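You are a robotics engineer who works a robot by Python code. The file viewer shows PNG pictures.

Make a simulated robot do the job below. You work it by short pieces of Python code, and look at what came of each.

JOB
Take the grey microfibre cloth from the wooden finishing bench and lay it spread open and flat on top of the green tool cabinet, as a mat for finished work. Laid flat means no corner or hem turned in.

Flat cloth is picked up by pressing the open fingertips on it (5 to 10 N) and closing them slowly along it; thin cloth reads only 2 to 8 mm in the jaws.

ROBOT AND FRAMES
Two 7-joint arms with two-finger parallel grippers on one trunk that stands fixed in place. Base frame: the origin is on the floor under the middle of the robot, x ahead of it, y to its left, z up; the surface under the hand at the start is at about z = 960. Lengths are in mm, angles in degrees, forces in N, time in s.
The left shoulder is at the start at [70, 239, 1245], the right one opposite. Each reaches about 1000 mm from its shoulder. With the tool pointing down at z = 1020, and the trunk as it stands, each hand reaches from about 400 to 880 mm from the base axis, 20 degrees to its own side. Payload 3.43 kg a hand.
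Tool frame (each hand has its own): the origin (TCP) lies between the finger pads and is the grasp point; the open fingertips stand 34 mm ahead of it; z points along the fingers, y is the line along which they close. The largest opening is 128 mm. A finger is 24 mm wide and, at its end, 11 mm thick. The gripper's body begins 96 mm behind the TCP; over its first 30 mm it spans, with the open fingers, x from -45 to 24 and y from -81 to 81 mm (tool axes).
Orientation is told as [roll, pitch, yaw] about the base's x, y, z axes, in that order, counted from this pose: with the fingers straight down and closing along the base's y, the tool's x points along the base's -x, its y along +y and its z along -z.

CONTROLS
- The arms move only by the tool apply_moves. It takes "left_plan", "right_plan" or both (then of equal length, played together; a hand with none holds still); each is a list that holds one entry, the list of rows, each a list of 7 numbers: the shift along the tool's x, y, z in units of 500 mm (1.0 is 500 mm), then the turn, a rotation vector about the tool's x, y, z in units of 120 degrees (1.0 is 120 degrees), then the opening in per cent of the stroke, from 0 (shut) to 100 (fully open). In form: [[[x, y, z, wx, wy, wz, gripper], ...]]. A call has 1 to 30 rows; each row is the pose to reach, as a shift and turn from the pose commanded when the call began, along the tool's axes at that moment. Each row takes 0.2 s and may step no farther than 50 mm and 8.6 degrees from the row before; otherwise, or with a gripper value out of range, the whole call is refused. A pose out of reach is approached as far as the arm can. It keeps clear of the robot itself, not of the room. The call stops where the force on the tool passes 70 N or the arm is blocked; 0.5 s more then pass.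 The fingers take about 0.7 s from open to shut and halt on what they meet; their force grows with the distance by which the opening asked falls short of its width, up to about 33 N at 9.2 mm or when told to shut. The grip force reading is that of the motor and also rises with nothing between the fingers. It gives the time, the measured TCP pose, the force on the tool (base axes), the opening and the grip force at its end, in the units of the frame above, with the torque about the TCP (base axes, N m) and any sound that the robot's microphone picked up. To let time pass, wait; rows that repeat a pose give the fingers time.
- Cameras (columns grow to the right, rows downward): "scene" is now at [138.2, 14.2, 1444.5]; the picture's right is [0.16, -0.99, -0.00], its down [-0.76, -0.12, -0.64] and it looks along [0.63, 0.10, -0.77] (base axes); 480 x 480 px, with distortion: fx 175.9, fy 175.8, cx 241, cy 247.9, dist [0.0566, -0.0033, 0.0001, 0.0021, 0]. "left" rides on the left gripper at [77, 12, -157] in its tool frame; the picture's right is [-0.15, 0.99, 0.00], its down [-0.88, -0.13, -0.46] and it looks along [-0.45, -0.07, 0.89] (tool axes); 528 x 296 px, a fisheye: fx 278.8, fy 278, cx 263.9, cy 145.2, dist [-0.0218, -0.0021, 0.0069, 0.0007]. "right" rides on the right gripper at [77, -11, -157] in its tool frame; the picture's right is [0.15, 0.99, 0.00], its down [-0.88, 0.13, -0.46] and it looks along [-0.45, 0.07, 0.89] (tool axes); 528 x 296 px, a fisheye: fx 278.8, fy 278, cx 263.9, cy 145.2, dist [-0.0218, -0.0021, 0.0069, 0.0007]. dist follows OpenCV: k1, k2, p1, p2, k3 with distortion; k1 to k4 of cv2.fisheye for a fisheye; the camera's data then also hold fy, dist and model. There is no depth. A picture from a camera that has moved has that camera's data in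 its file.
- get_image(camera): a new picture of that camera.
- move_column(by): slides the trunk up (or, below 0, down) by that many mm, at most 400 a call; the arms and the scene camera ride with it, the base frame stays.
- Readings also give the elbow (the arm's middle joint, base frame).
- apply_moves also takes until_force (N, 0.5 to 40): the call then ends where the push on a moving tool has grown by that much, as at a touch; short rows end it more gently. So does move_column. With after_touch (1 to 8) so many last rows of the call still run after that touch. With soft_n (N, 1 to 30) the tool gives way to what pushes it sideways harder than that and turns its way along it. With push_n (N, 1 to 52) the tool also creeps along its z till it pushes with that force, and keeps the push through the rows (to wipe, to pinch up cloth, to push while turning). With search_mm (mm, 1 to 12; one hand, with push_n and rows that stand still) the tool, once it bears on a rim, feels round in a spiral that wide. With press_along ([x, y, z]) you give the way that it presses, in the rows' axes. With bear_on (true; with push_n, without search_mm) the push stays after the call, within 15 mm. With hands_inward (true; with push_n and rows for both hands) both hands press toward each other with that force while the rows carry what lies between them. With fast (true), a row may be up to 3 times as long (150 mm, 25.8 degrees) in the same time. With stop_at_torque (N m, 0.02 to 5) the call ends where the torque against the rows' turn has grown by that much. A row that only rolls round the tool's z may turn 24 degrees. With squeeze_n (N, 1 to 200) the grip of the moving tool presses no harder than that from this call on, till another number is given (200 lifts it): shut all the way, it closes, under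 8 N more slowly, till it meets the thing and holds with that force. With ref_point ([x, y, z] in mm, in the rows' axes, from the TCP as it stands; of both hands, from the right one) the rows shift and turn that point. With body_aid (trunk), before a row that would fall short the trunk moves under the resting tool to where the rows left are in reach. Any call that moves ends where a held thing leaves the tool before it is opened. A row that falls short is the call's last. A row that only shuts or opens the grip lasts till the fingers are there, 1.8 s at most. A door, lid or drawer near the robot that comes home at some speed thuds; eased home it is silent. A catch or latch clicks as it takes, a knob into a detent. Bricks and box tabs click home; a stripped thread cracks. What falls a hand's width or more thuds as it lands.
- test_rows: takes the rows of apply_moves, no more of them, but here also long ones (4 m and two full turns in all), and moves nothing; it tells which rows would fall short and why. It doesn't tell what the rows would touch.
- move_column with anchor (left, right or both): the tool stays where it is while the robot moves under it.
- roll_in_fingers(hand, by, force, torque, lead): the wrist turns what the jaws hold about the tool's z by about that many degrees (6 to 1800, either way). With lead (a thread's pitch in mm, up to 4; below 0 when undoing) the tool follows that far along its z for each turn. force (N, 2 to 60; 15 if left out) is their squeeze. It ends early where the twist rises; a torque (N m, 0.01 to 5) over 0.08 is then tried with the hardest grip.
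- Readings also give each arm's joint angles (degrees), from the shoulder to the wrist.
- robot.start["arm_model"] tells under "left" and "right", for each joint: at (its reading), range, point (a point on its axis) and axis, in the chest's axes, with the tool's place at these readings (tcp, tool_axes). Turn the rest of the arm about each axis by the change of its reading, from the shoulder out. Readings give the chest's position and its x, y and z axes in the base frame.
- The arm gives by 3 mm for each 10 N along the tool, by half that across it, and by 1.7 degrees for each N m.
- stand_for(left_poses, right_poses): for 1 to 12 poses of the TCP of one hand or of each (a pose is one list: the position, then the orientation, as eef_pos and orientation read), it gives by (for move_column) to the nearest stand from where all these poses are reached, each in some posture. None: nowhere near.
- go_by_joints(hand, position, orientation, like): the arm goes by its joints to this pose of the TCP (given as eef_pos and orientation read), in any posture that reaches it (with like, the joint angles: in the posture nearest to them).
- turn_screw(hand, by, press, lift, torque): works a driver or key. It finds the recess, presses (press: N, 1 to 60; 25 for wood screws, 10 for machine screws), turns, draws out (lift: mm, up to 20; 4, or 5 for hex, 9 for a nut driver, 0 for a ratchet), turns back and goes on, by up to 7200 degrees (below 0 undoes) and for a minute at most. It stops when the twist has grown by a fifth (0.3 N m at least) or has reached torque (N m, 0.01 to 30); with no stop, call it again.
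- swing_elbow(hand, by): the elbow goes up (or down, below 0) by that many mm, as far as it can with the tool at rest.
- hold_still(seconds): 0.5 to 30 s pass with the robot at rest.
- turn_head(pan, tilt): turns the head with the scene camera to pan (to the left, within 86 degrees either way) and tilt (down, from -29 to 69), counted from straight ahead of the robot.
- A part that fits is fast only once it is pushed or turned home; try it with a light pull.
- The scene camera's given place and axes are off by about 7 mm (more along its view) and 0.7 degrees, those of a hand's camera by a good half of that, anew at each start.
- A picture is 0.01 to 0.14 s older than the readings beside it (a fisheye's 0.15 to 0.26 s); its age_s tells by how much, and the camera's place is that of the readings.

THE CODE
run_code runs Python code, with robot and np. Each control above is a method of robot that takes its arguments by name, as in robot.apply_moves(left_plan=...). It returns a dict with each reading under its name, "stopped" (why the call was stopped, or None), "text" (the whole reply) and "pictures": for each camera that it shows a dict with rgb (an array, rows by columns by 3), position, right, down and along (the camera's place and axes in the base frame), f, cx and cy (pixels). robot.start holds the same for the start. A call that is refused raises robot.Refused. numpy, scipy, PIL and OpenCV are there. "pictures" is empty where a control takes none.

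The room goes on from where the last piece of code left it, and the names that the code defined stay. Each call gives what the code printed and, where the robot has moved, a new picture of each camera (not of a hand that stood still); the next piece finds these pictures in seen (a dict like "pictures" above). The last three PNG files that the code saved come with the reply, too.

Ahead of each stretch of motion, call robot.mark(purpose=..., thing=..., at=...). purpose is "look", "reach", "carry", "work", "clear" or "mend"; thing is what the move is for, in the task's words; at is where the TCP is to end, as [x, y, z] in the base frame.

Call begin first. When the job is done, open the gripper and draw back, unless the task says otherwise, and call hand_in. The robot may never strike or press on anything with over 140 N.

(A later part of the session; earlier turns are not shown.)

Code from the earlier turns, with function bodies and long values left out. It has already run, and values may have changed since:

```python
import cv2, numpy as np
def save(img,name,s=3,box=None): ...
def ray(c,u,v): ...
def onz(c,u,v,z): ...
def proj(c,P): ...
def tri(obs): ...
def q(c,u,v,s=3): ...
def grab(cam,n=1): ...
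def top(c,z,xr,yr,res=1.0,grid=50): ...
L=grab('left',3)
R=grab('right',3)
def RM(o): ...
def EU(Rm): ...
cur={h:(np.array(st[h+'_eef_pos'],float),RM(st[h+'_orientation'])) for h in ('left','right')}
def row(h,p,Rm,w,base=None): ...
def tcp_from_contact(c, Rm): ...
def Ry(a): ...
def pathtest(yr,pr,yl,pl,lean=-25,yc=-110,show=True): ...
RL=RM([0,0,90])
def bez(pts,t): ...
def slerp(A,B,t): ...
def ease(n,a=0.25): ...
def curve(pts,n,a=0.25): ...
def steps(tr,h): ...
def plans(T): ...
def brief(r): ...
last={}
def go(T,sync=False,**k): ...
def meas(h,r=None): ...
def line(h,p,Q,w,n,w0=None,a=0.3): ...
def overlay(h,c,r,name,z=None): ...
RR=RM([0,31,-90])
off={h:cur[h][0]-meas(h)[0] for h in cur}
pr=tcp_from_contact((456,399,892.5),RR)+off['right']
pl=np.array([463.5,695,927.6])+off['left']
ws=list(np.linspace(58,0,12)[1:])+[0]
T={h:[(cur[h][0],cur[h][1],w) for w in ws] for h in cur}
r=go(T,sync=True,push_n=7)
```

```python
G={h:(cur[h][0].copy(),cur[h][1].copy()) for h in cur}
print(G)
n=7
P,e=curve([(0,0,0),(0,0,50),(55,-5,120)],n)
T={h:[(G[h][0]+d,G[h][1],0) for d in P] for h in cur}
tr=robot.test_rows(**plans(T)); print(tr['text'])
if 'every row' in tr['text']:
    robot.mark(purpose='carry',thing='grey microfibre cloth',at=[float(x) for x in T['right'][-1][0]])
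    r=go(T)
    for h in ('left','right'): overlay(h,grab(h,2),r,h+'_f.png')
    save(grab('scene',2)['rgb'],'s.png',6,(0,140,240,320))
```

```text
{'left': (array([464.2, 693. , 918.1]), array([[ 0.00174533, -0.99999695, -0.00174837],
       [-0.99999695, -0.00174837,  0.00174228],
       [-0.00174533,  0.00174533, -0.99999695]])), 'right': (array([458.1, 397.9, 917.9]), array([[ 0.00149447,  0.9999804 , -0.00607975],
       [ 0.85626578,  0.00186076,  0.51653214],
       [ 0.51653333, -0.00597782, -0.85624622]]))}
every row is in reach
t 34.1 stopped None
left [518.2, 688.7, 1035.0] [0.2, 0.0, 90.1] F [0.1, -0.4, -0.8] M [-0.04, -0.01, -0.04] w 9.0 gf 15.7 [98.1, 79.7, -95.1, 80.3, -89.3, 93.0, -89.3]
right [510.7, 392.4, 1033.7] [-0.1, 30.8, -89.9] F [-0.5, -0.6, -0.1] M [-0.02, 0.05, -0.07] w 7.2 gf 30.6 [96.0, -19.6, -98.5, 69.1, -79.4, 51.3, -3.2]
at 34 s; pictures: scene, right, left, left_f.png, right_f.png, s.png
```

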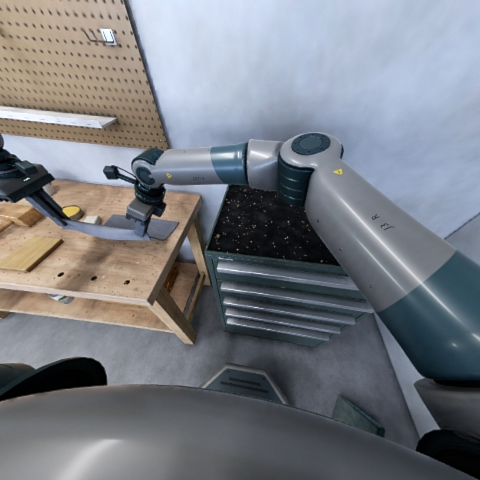

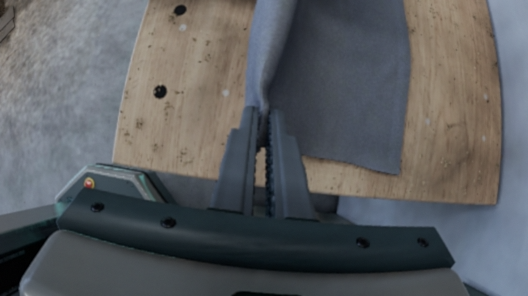

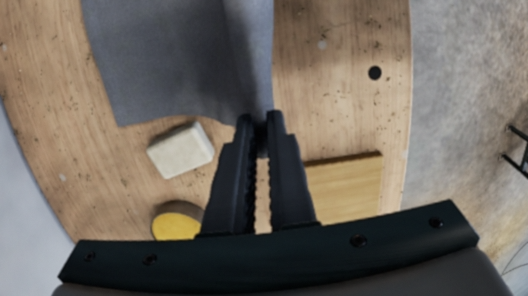

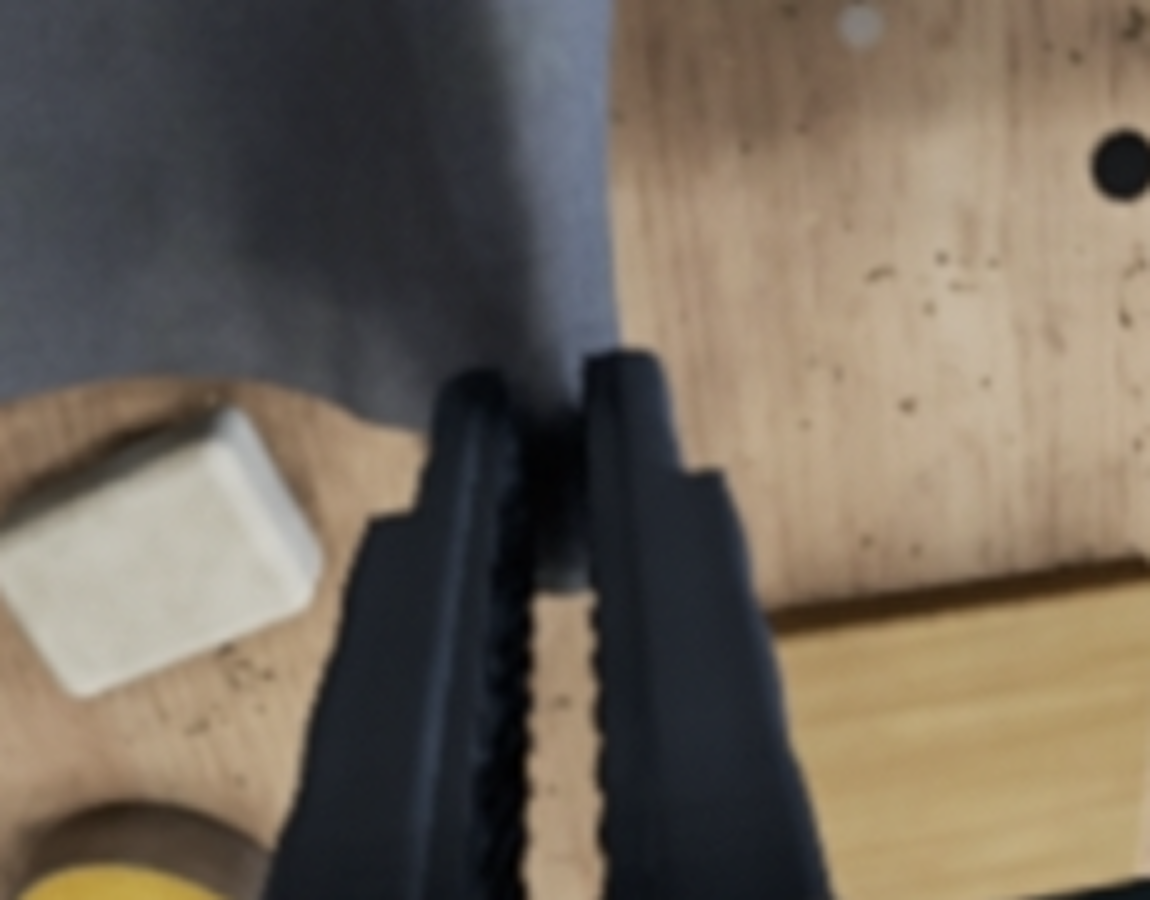

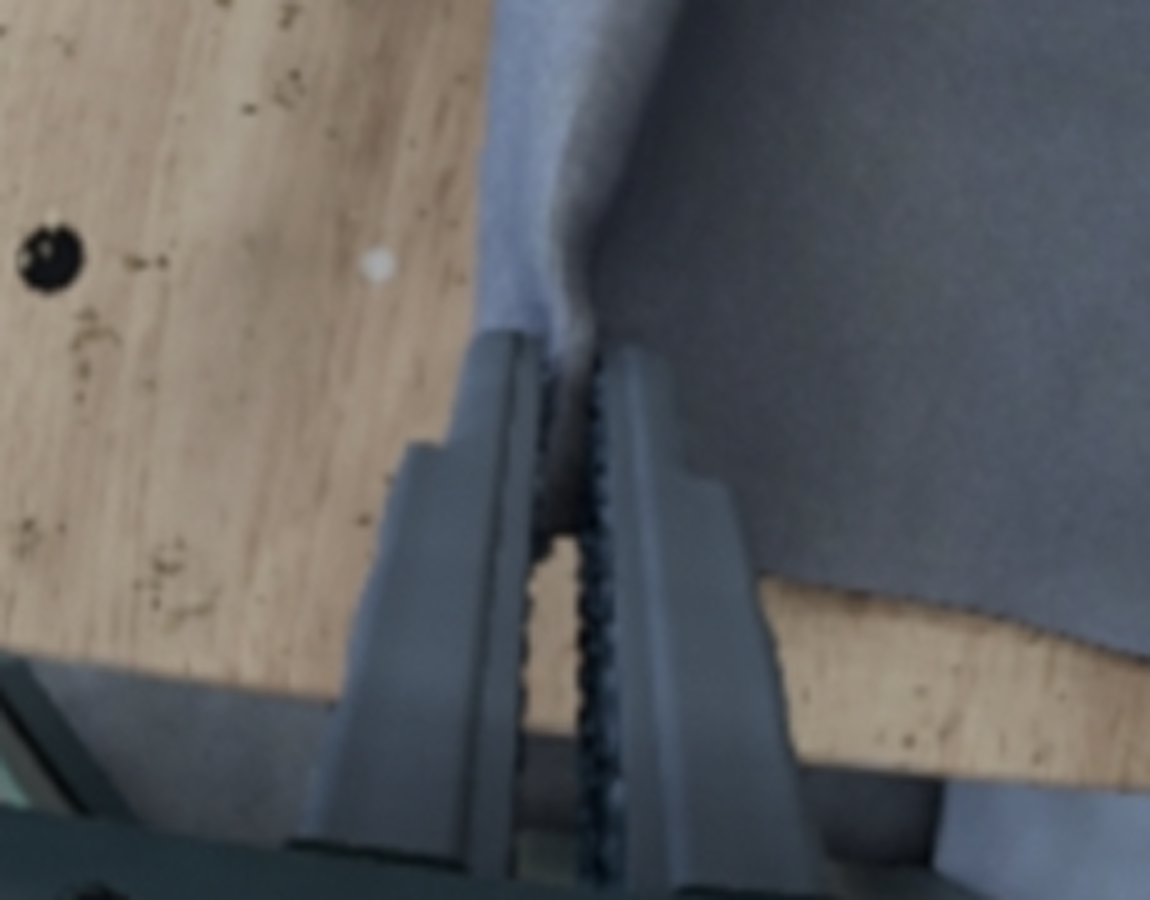

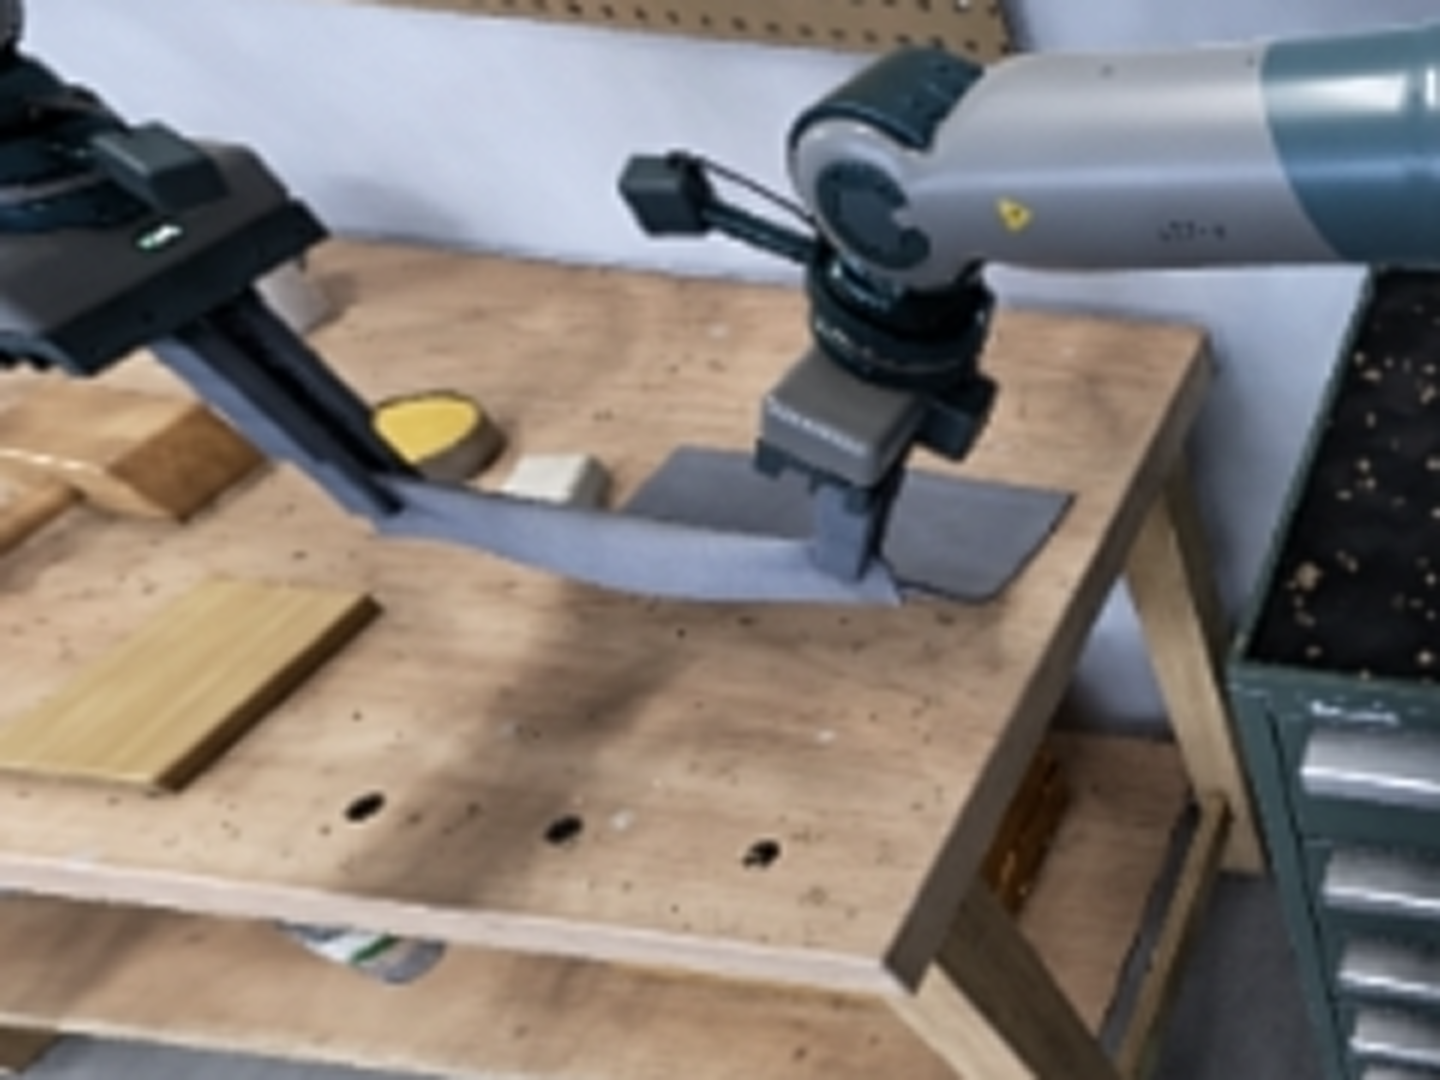

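```python
print('speck pair',tri([(L,*proj(L,[605,-97,965])[0]),(R,*proj(R,[603,-97,965])[0])]))
# the point of each hand that touched the bench, in tool axes
CT={'left':np.array([0,0,34.]),'right':np.array([-10,0,34.])}
C0={h:G[h][0]+G[h][1]@CT[h] for h in G}; print(C0)
D=C0['left']-C0['right']; D[0]=3; print(D)
def both(c,lean,w=0):
    out={}
    for h in ('left','right'):
        Q=Ry(lean)@G[h][1]; cc=np.array(c,float)+(D if h=='left' else 0)
        out[h]=(cc-Q@CT[h],Q,w)
    return out
def traj(items):
    B=[both(*i) for i in items]; return {h:[b[h] for b in B] for h in ('left','right')}
c0=cur['right'][0]+cur['right'][1]@CT['right']; print(c0)
n=30
P,e=curve([c0,(590,395,1200),(600,400,1370),(650,250,1290),(760,-150,1300),(875,-280,1250)],n,0.3)
ln=[-27*np.clip((s-0.05)/0.75,0,1) for s in e]
T=traj([(p,l) for p,l in zip(P,ln)])
print(np.c_[np.round(P),np.round(ln)])
print([steps(T[h],h) for h in T]); print(robot.test_rows(**plans(T))['text'])
```

```text
speck pair (array([604. , -96.9, 965.3]), [1.0, 1.0])
{'left': array([464.14055536, 693.05923741, 884.10010357]), 'right': array([457.87834378, 406.89943493, 883.6222953 ])}
[  3.         286.15980249   0.47780827]
[ 512.87834378  401.89943493 1003.6222953 ]
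[[ 5.150e+02  4.020e+02  1.010e+03 -0.000e+00]
 [ 5.190e+02  4.010e+02  1.021e+03 -0.000e+00]
 [ 5.250e+02  4.010e+02  1.036e+03 -0.000e+00]
 [ 5.320e+02  4.000e+02  1.055e+03 -0.000e+00]
 [ 5.400e+02  3.990e+02  1.080e+03 -1.000e+00]
 [ 5.490e+02  3.970e+02  1.109e+03 -2.000e+00]
 [ 5.600e+02  3.940e+02  1.142e+03 -4.000e+00]
 [ 5.720e+02  3.860e+02  1.179e+03 -5.000e+00]
 [ 5.860e+02  3.720e+02  1.217e+03 -7.000e+00]
 [ 6.010e+02  3.480e+02  1.249e+03 -8.000e+00]
 [ 6.170e+02  3.160e+02  1.272e+03 -1.000e+01]
 [ 6.320e+02  2.780e+02  1.286e+03 -1.100e+01]
 [ 6.470e+02  2.390e+02  1.293e+03 -1.300e+01]
 [ 6.620e+02  1.990e+02  1.297e+03 -1.500e+01]
 [ 6.760e+02  1.580e+02  1.298e+03 -1.600e+01]
 [ 6.910e+02  1.180e+02  1.298e+03 -1.800e+01]
 [ 7.050e+02  7.800e+01  1.296e+03 -1.900e+01]
 [ 7.200e+02  3.800e+01  1.294e+03 -2.100e+01]
 [ 7.350e+02 -2.000e+00  1.291e+03 -2.300e+01]
 [ 7.510e+02 -4.200e+01  1.288e+03 -2.400e+01]
 [ 7.670e+02 -8.200e+01  1.284e+03 -2.600e+01]
 [ 7.840e+02 -1.210e+02  1.280e+03 -2.700e+01]
 [ 8.010e+02 -1.570e+02  1.275e+03 -2.700e+01]
 [ 8.160e+02 -1.880e+02  1.271e+03 -2.700e+01]
 [ 8.300e+02 -2.150e+02  1.267e+03 -2.700e+01]
 [ 8.430e+02 -2.370e+02  1.262e+03 -2.700e+01]
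 [ 8.550e+02 -2.540e+02  1.258e+03 -2.700e+01]
 [ 8.640e+02 -2.660e+02  1.255e+03 -2.700e+01]
 [ 8.710e+02 -2.750e+02  1.252e+03 -2.700e+01]
 [ 8.750e+02 -2.800e+02  1.250e+03 -2.700e+01]]
[(np.float64(42.6), np.float64(1.6)), (np.float64(42.6), np.float64(1.6))]
every row is in reach
at 34 s; pictures: scene
```

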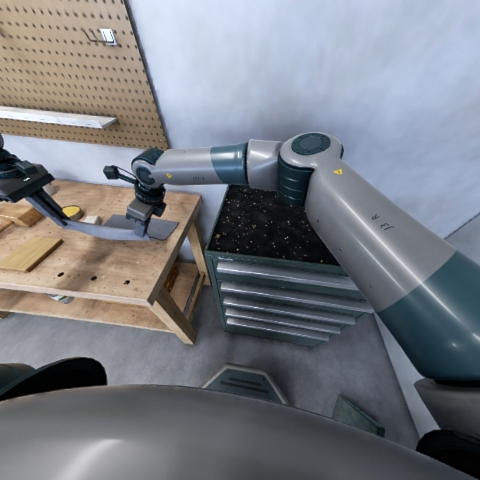

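```python
robot.mark(purpose='carry',thing='grey microfibre cloth',at=[float(x) for x in T['right'][-1][0]])
r=go(T)
S2=grab('scene',2);L2=grab('left',2);R2=grab('right',2)
save(S2['rgb'],'s.png',5,(160,40,440,320)); save(L2['rgb'],'l.png',3); save(R2['rgb'],'r.png',3)
```

```text
t 41.6 stopped None
left [862.6, 3.3, 1280.2] [-26.8, -0.1, 90.1] F [0.1, -0.1, 0.5] M [-0.01, 0.01, -0.01] w 8.8 gf 14.4 [110.4, -6.0, -90.7, 27.1, -93.1, 84.0, -56.7]
right [856.9, -288.8, 1282.4] [30.6, 27.2, -74.7] F [0.3, 1.1, -0.6] M [0.0, 0.0, -0.01] w 7.2 gf 30.0 [104.3, 30.3, -78.2, 39.7, -70.2, 81.1, -85.2]
at 42 s; pictures: scene, right, left, s.png, l.png, r.png
```

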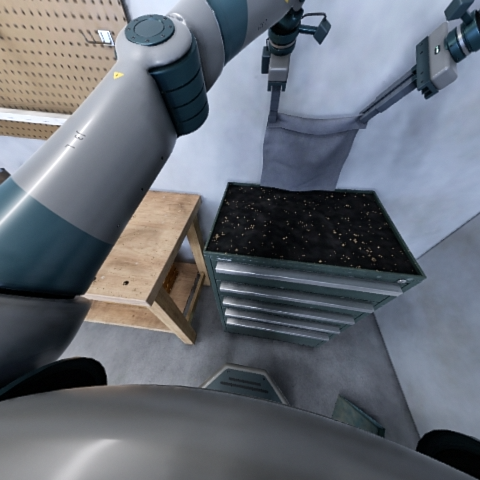

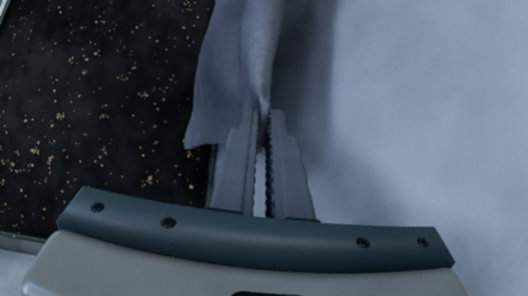

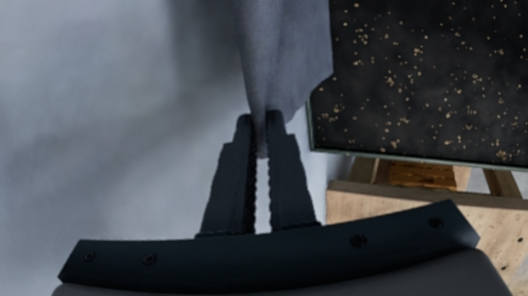

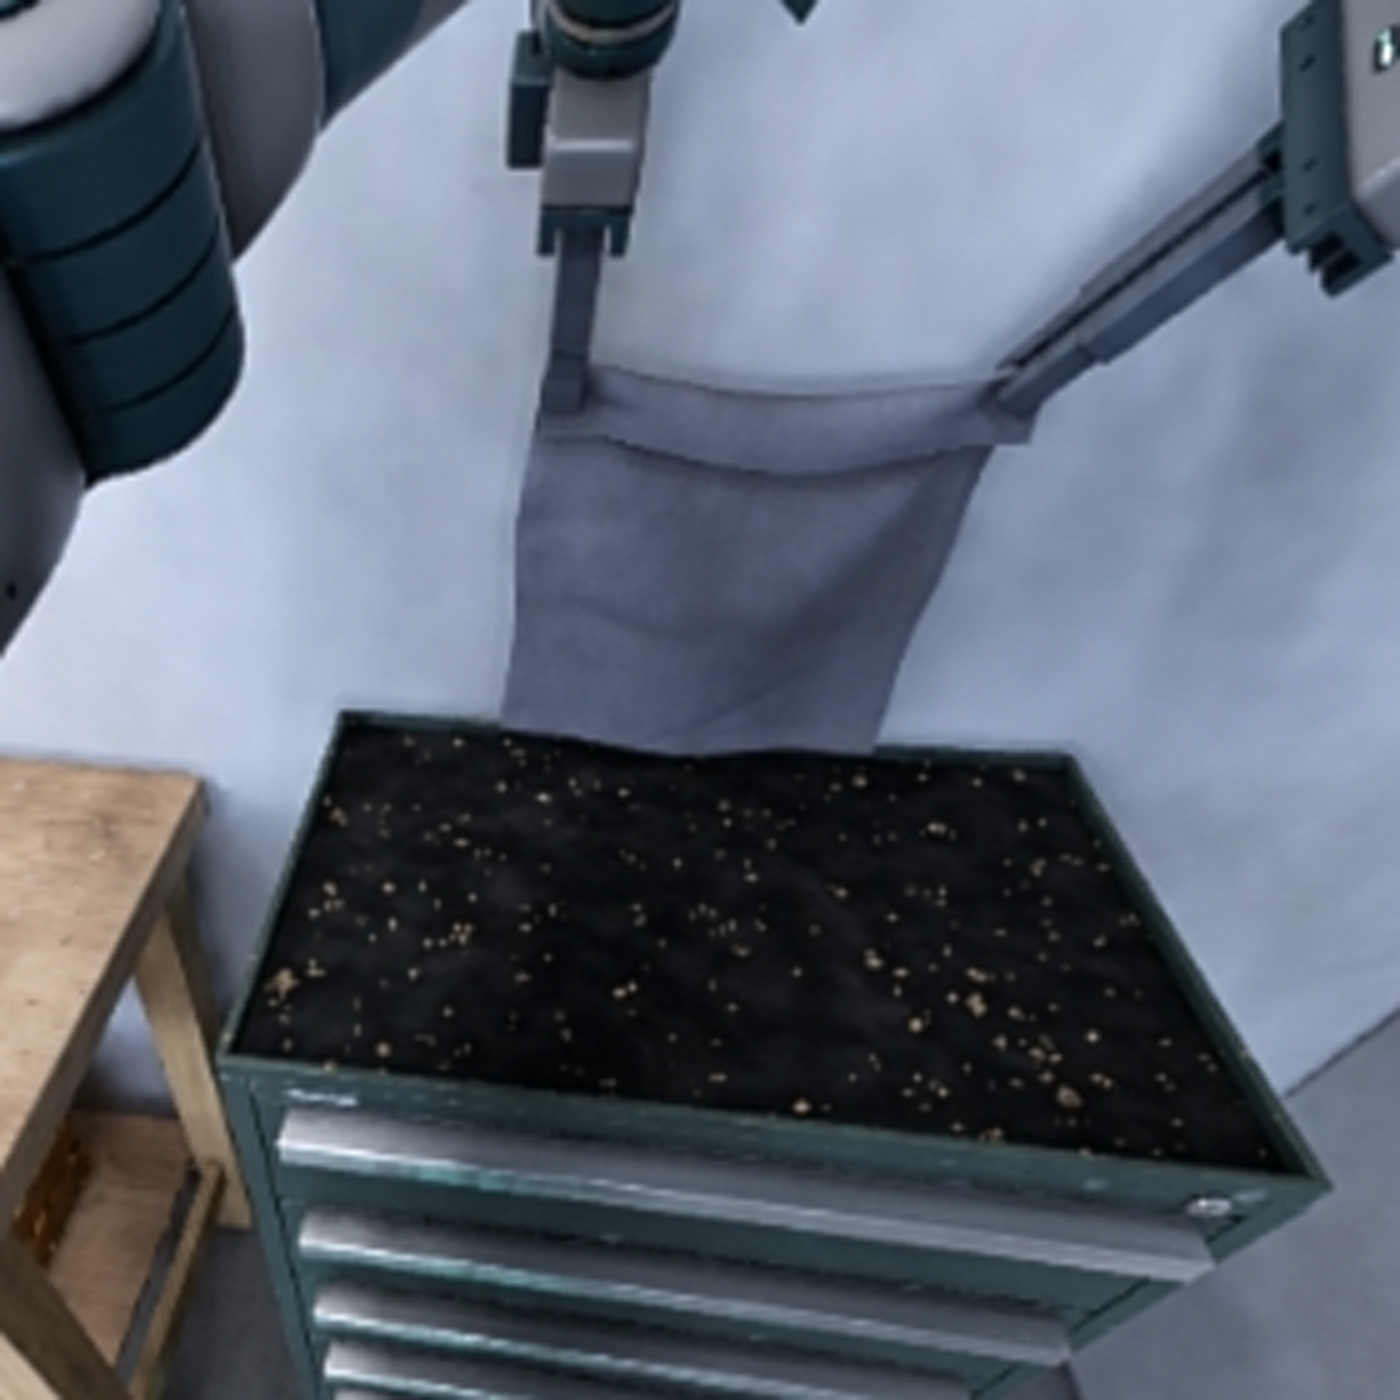

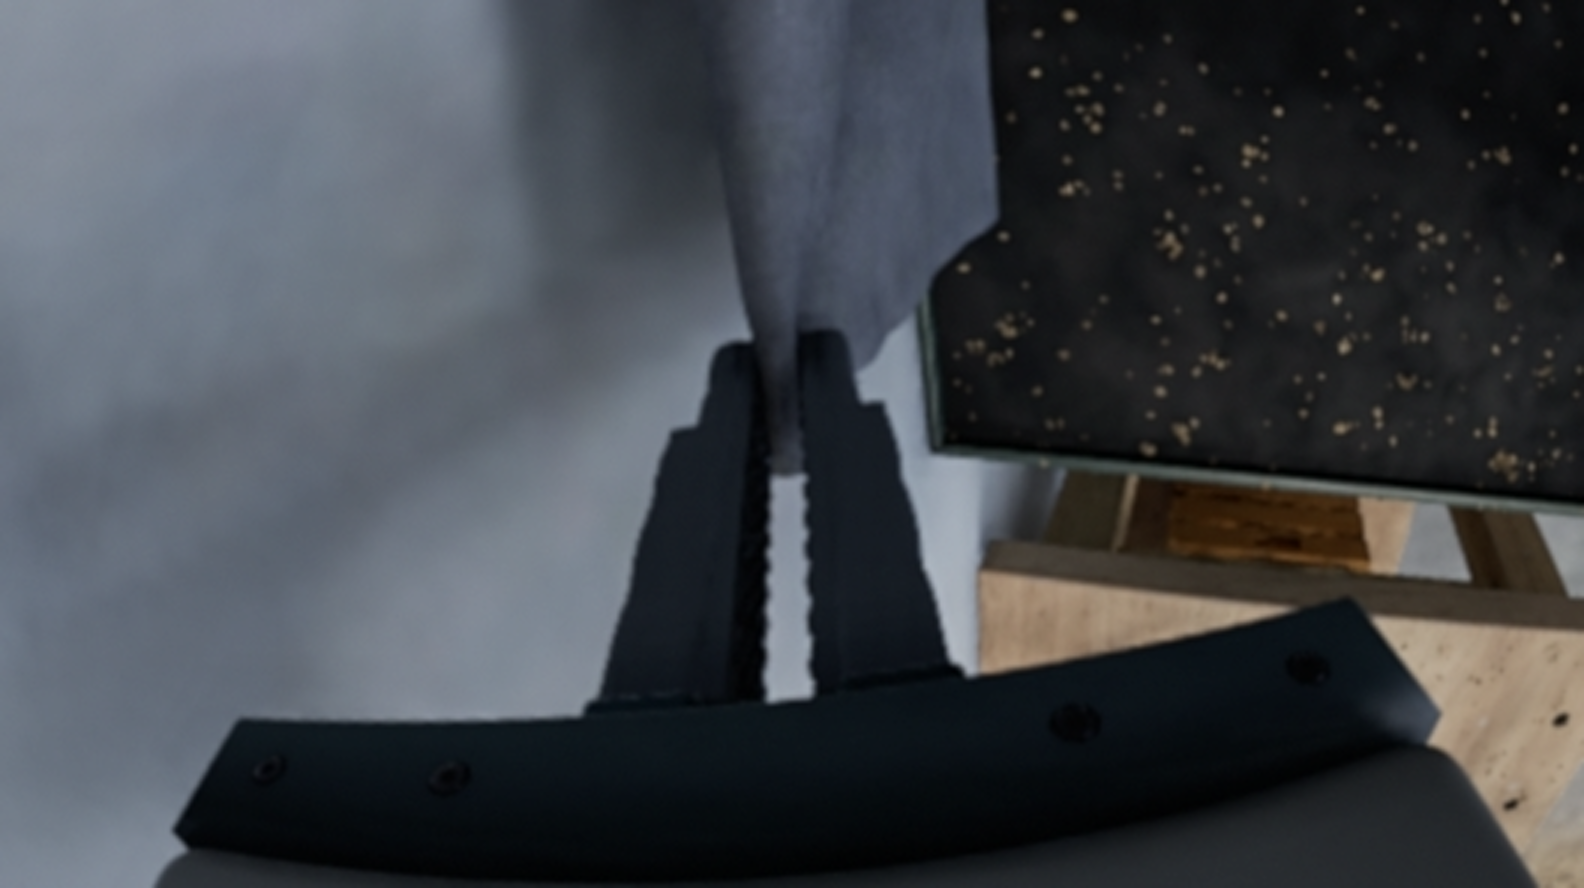

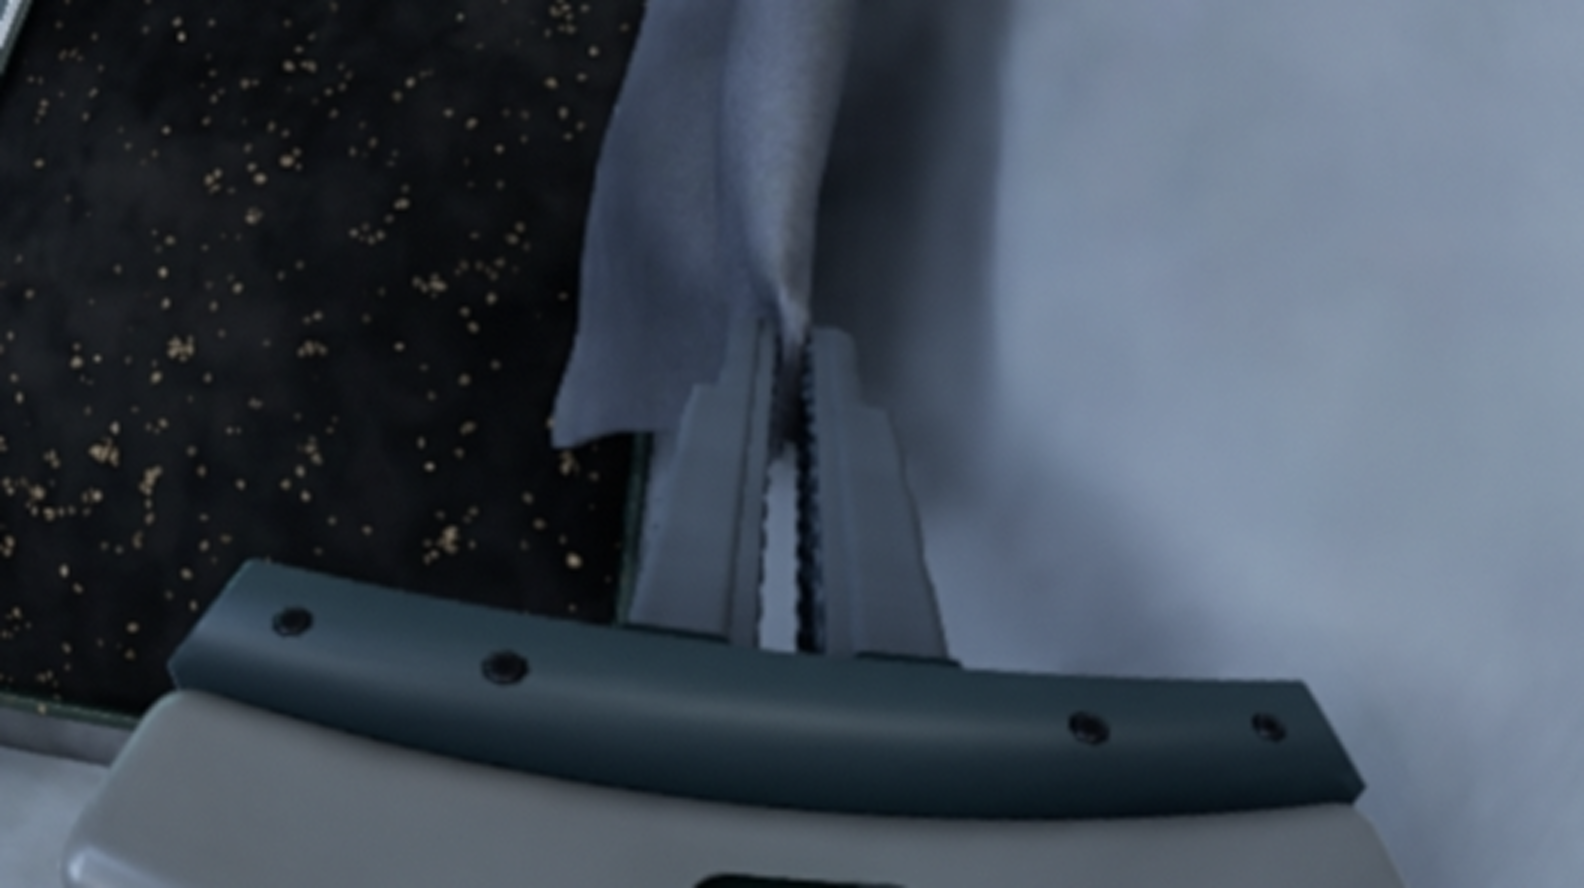

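```python
def qs(c,u,v,s,x0,y0): return (c,x0+(u+.5)/s-.5,y0+(v+.5)/s-.5)
print('bottom left',tri([qs(S2,502,727,5,160,40),q(L2,1000,218)]))
print('bottom right',tri([qs(S2,873,753,5,160,40),q(R2,554,447)]))
print('back-left rim corner',tri([q(L2,932,450),q(L,645,708)]),tri([q(L2,932,450),qs(S2,340,711,5,160,40)]))
print('mat back-left',onz(*q(L2,948,443),965),'mat back right side',onz(*q(R2,620,615),965))
for u,v in ((680,755),(502,727),(873,753)):
    o,d=ray(*qs(S2,u,v,5,160,40)); print(o+d*(885-o[0])/d[0])
for u,v in ((565,412),(1020,412),(800,475),(800,400),(540,440),(1028,443)):
    o,d=ray(*qs(S2,u,v,5,160,40)); print('top',(o+d*(875-o[0])/d[0]).round())
```

```text
bottom left (array([ 887.7,   36.5, 1003.7]), [9.8, 9.8])
bottom right (array([ 882.5, -283.7, 1006.8]), [10.4, 10.4])
back-left rim corner (array([946.1, 186.2, 971.4]), [1.1, 1.1]) (array([953.2, 204.5, 964.4]), [11.5, 11.5])
mat back-left [938.1158956  184.36795266 965.        ] mat back right side [ 941.79930618 -386.10413537  965.        ]
[ 885.         -116.10635455  994.48047103]
[ 885.           45.69989558 1008.53946756]
[ 885.         -273.68758595 1009.1297799 ]
top [ 875.   22. 1247.]
top [ 875. -261. 1252.]
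top [ 875. -142. 1216.]
top [ 875. -128. 1257.]
top [ 875.   37. 1231.]
top [ 875. -274. 1236.]
at 42 s; pictures: none, as the robot has not moved
```

```python
Y=-280
pts=[(877,1241),(873,1231),(857,1220),(833,1205),(806,1187),(780,1166),(755,1143),(731,1120),(708,1097),(686,1074),(666,1053),(650,1036),(638,1023),(631,1015),(628,1012)]
ln=[-27*np.clip((x-640)/(860-640),0,1) for x,z in pts]
T=traj([((x,Y,z),l) for (x,z),l in zip(pts,ln)])
print([steps(T[h],h) for h in T]); tr=robot.test_rows(**plans(T)); print(tr['text'])
if 'every row' in tr['text']:
    robot.mark(purpose='carry',thing='grey microfibre cloth',at=[float(x) for x in T['right'][-1][0]])
    r=go(T)
    S3=grab('scene',2);L3=grab('left',2);R3=grab('right',2)
    save(S3['rgb'],'s.png',6,(190,120,430,300)); save(L3['rgb'],'l.png',3); save(R3['rgb'],'r.png',3)
```

```text
[(np.float64(32.4), np.float64(3.3)), (np.float64(32.4), np.float64(3.3))]
every row is in reach
t 46.1 stopped None
left [627.0, 6.7, 1045.1] [0.1, 0.0, 89.9] F [0.5, 1.3, -1.1] M [0.0, -0.02, -0.01] w 8.9 gf 14.5 [95.9, 15.1, -92.6, 87.9, -84.4, 89.0, -17.5]
right [624.5, -290.2, 1044.5] [0.1, 30.9, -90.1] F [-0.6, -0.7, 0.3] M [-0.04, 0.01, 0.02] w 7.2 gf 30.3 [88.7, 57.3, -86.8, 93.8, -65.3, 73.9, -56.7]
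at 46 s; pictures: scene, right, left, s.png, l.png, r.png
```

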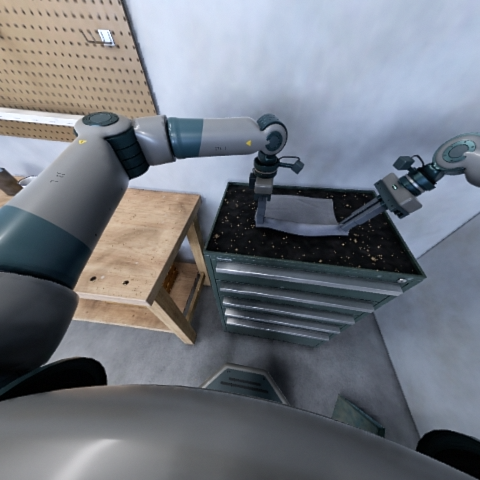

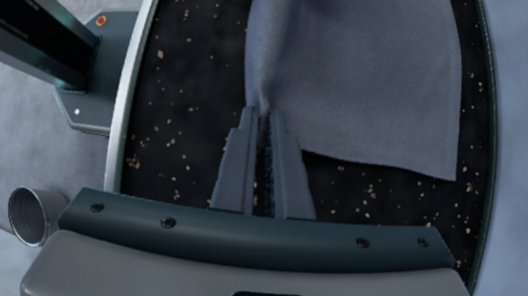

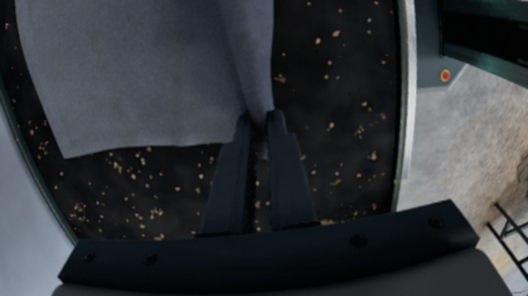

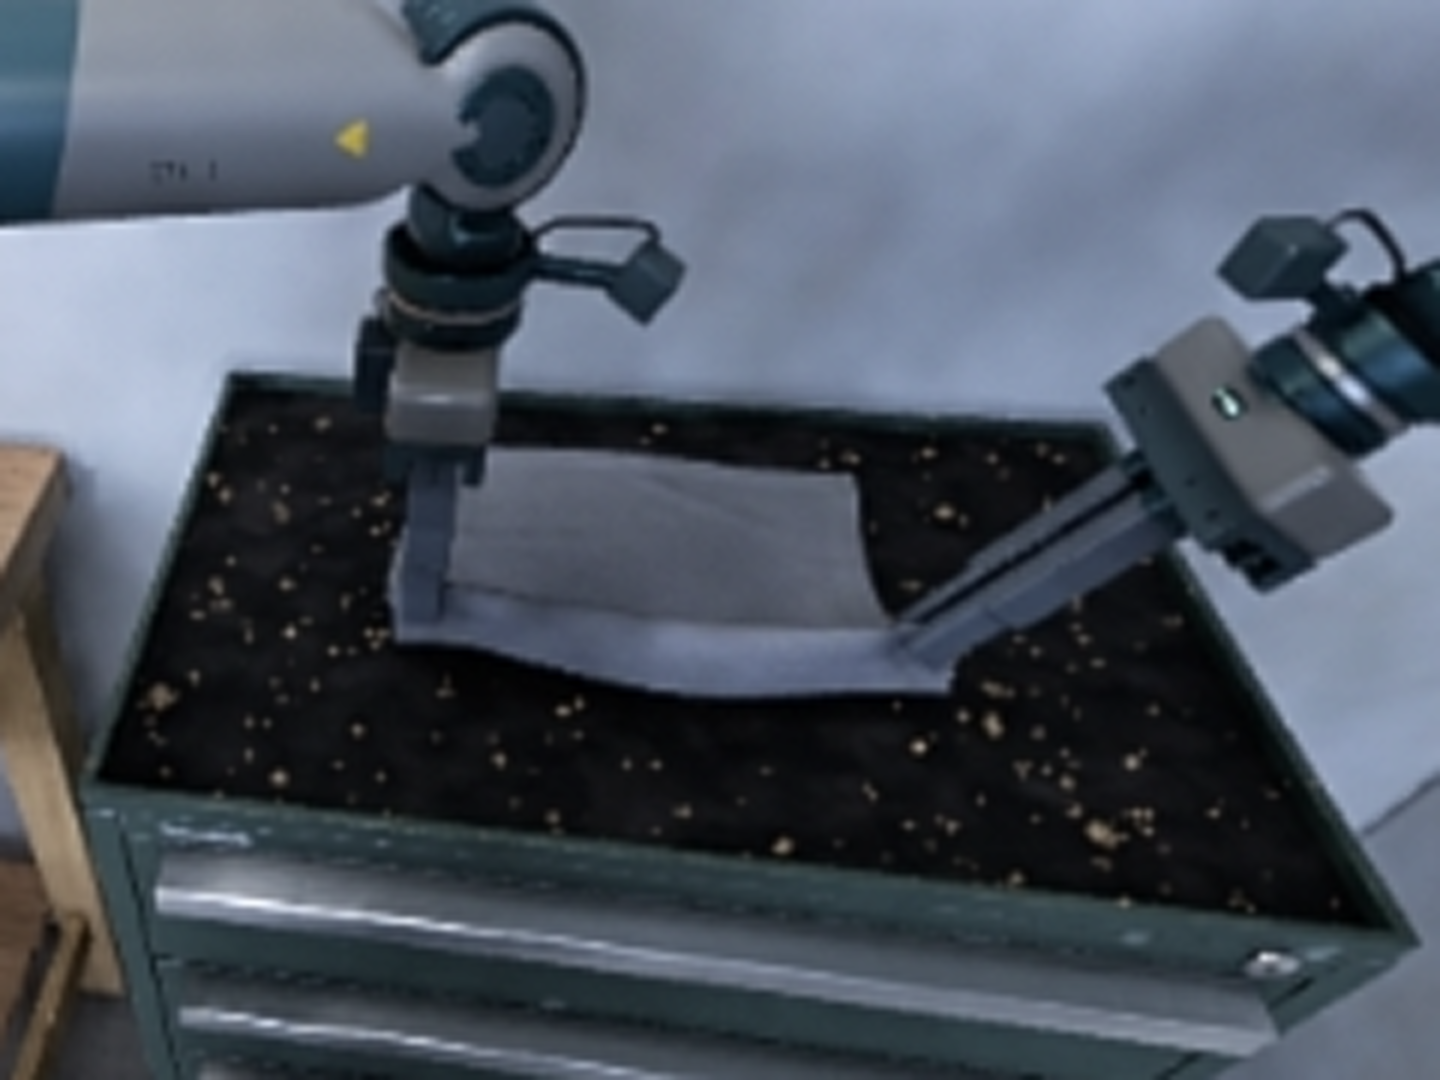

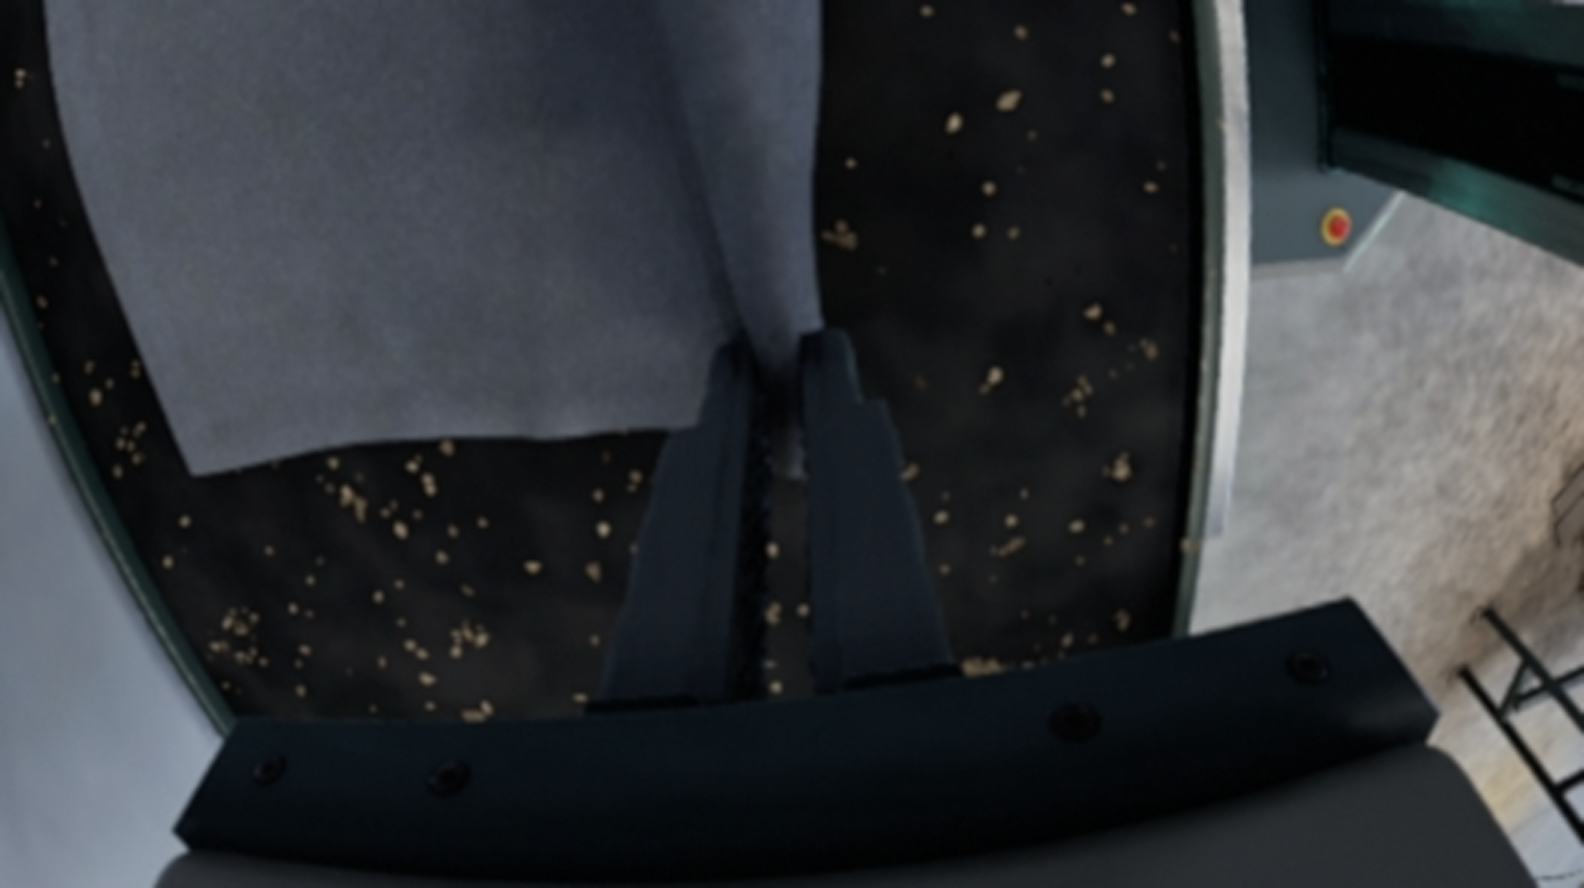

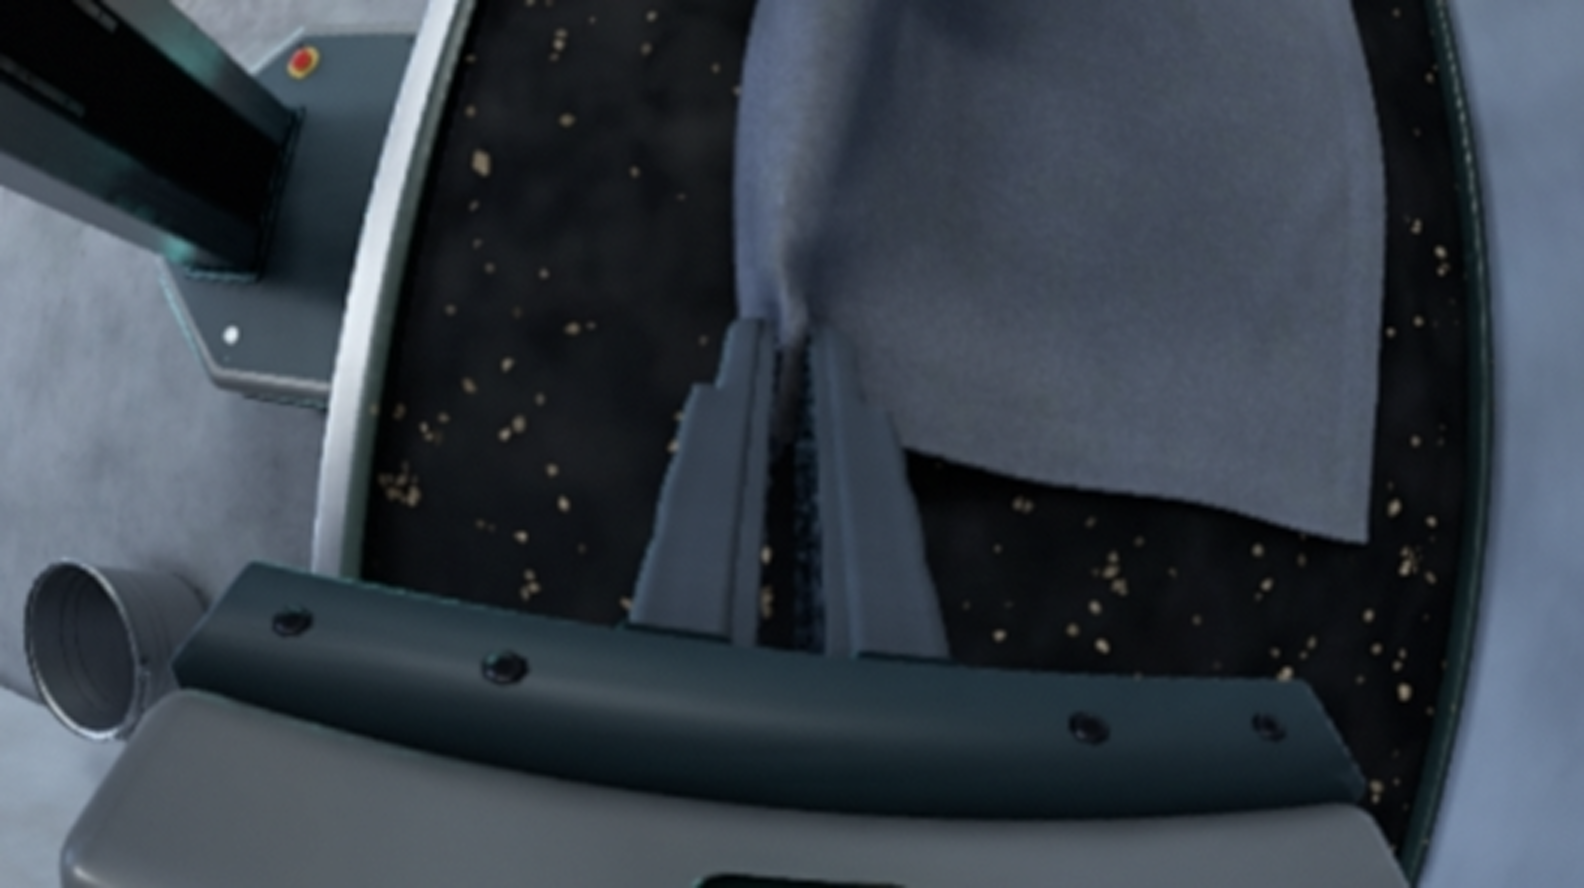

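```python
print('far left',onz(*q(L3,192,477),966),'far right',onz(*q(R3,1369,543),966))
print('mat height',tri([q(L3,1008,100),(R,*proj(R,[573,-48,965])[0])]), onz(*q(L3,1008,100),965))
pts=[(628,1008),(629,1000),(633,991),(639,982),(645,975),(648,971)]
T=traj([((x,Y,z),0) for x,z in pts])
robot.mark(purpose='carry',thing='grey microfibre cloth',at=[float(x) for x in T['right'][-1][0]])
r=go(T)
S4=grab('scene',2);L4=grab('left',2);R4=grab('right',2)
save(S4['rgb'],'s.png',8,(230,170,390,270)); save(L4['rgb'],'l.png',3); save(R4['rgb'],'r.png',3)
```

```text
far left [874.9847684   30.70281632 966.        ] far right [ 860.49400271 -296.43103964  966.        ]
mat height (array([570.4, -53.6, 991.2]), [6.5, 6.5]) [557.94056882 -48.01293686 965.        ]
t 47.9 stopped None
left [646.3, 8.4, 1005.1] [0.1, 0.1, 89.9] F [0.6, 0.0, 2.7] M [-0.01, 0.0, 0.02] w 8.9 gf 15.2 [92.7, 14.2, -94.2, 83.7, -87.1, 86.6, -20.8]
right [646.4, -290.3, 1006.9] [0.1, 31.1, -90.2] F [-0.2, -0.3, 0.8] M [0.02, 0.02, -0.05] w 7.2 gf 30.3 [84.9, 54.8, -87.1, 88.7, -66.4, 71.8, -60.7]
at 48 s; pictures: scene, right, left, s.png, l.png, r.png
```

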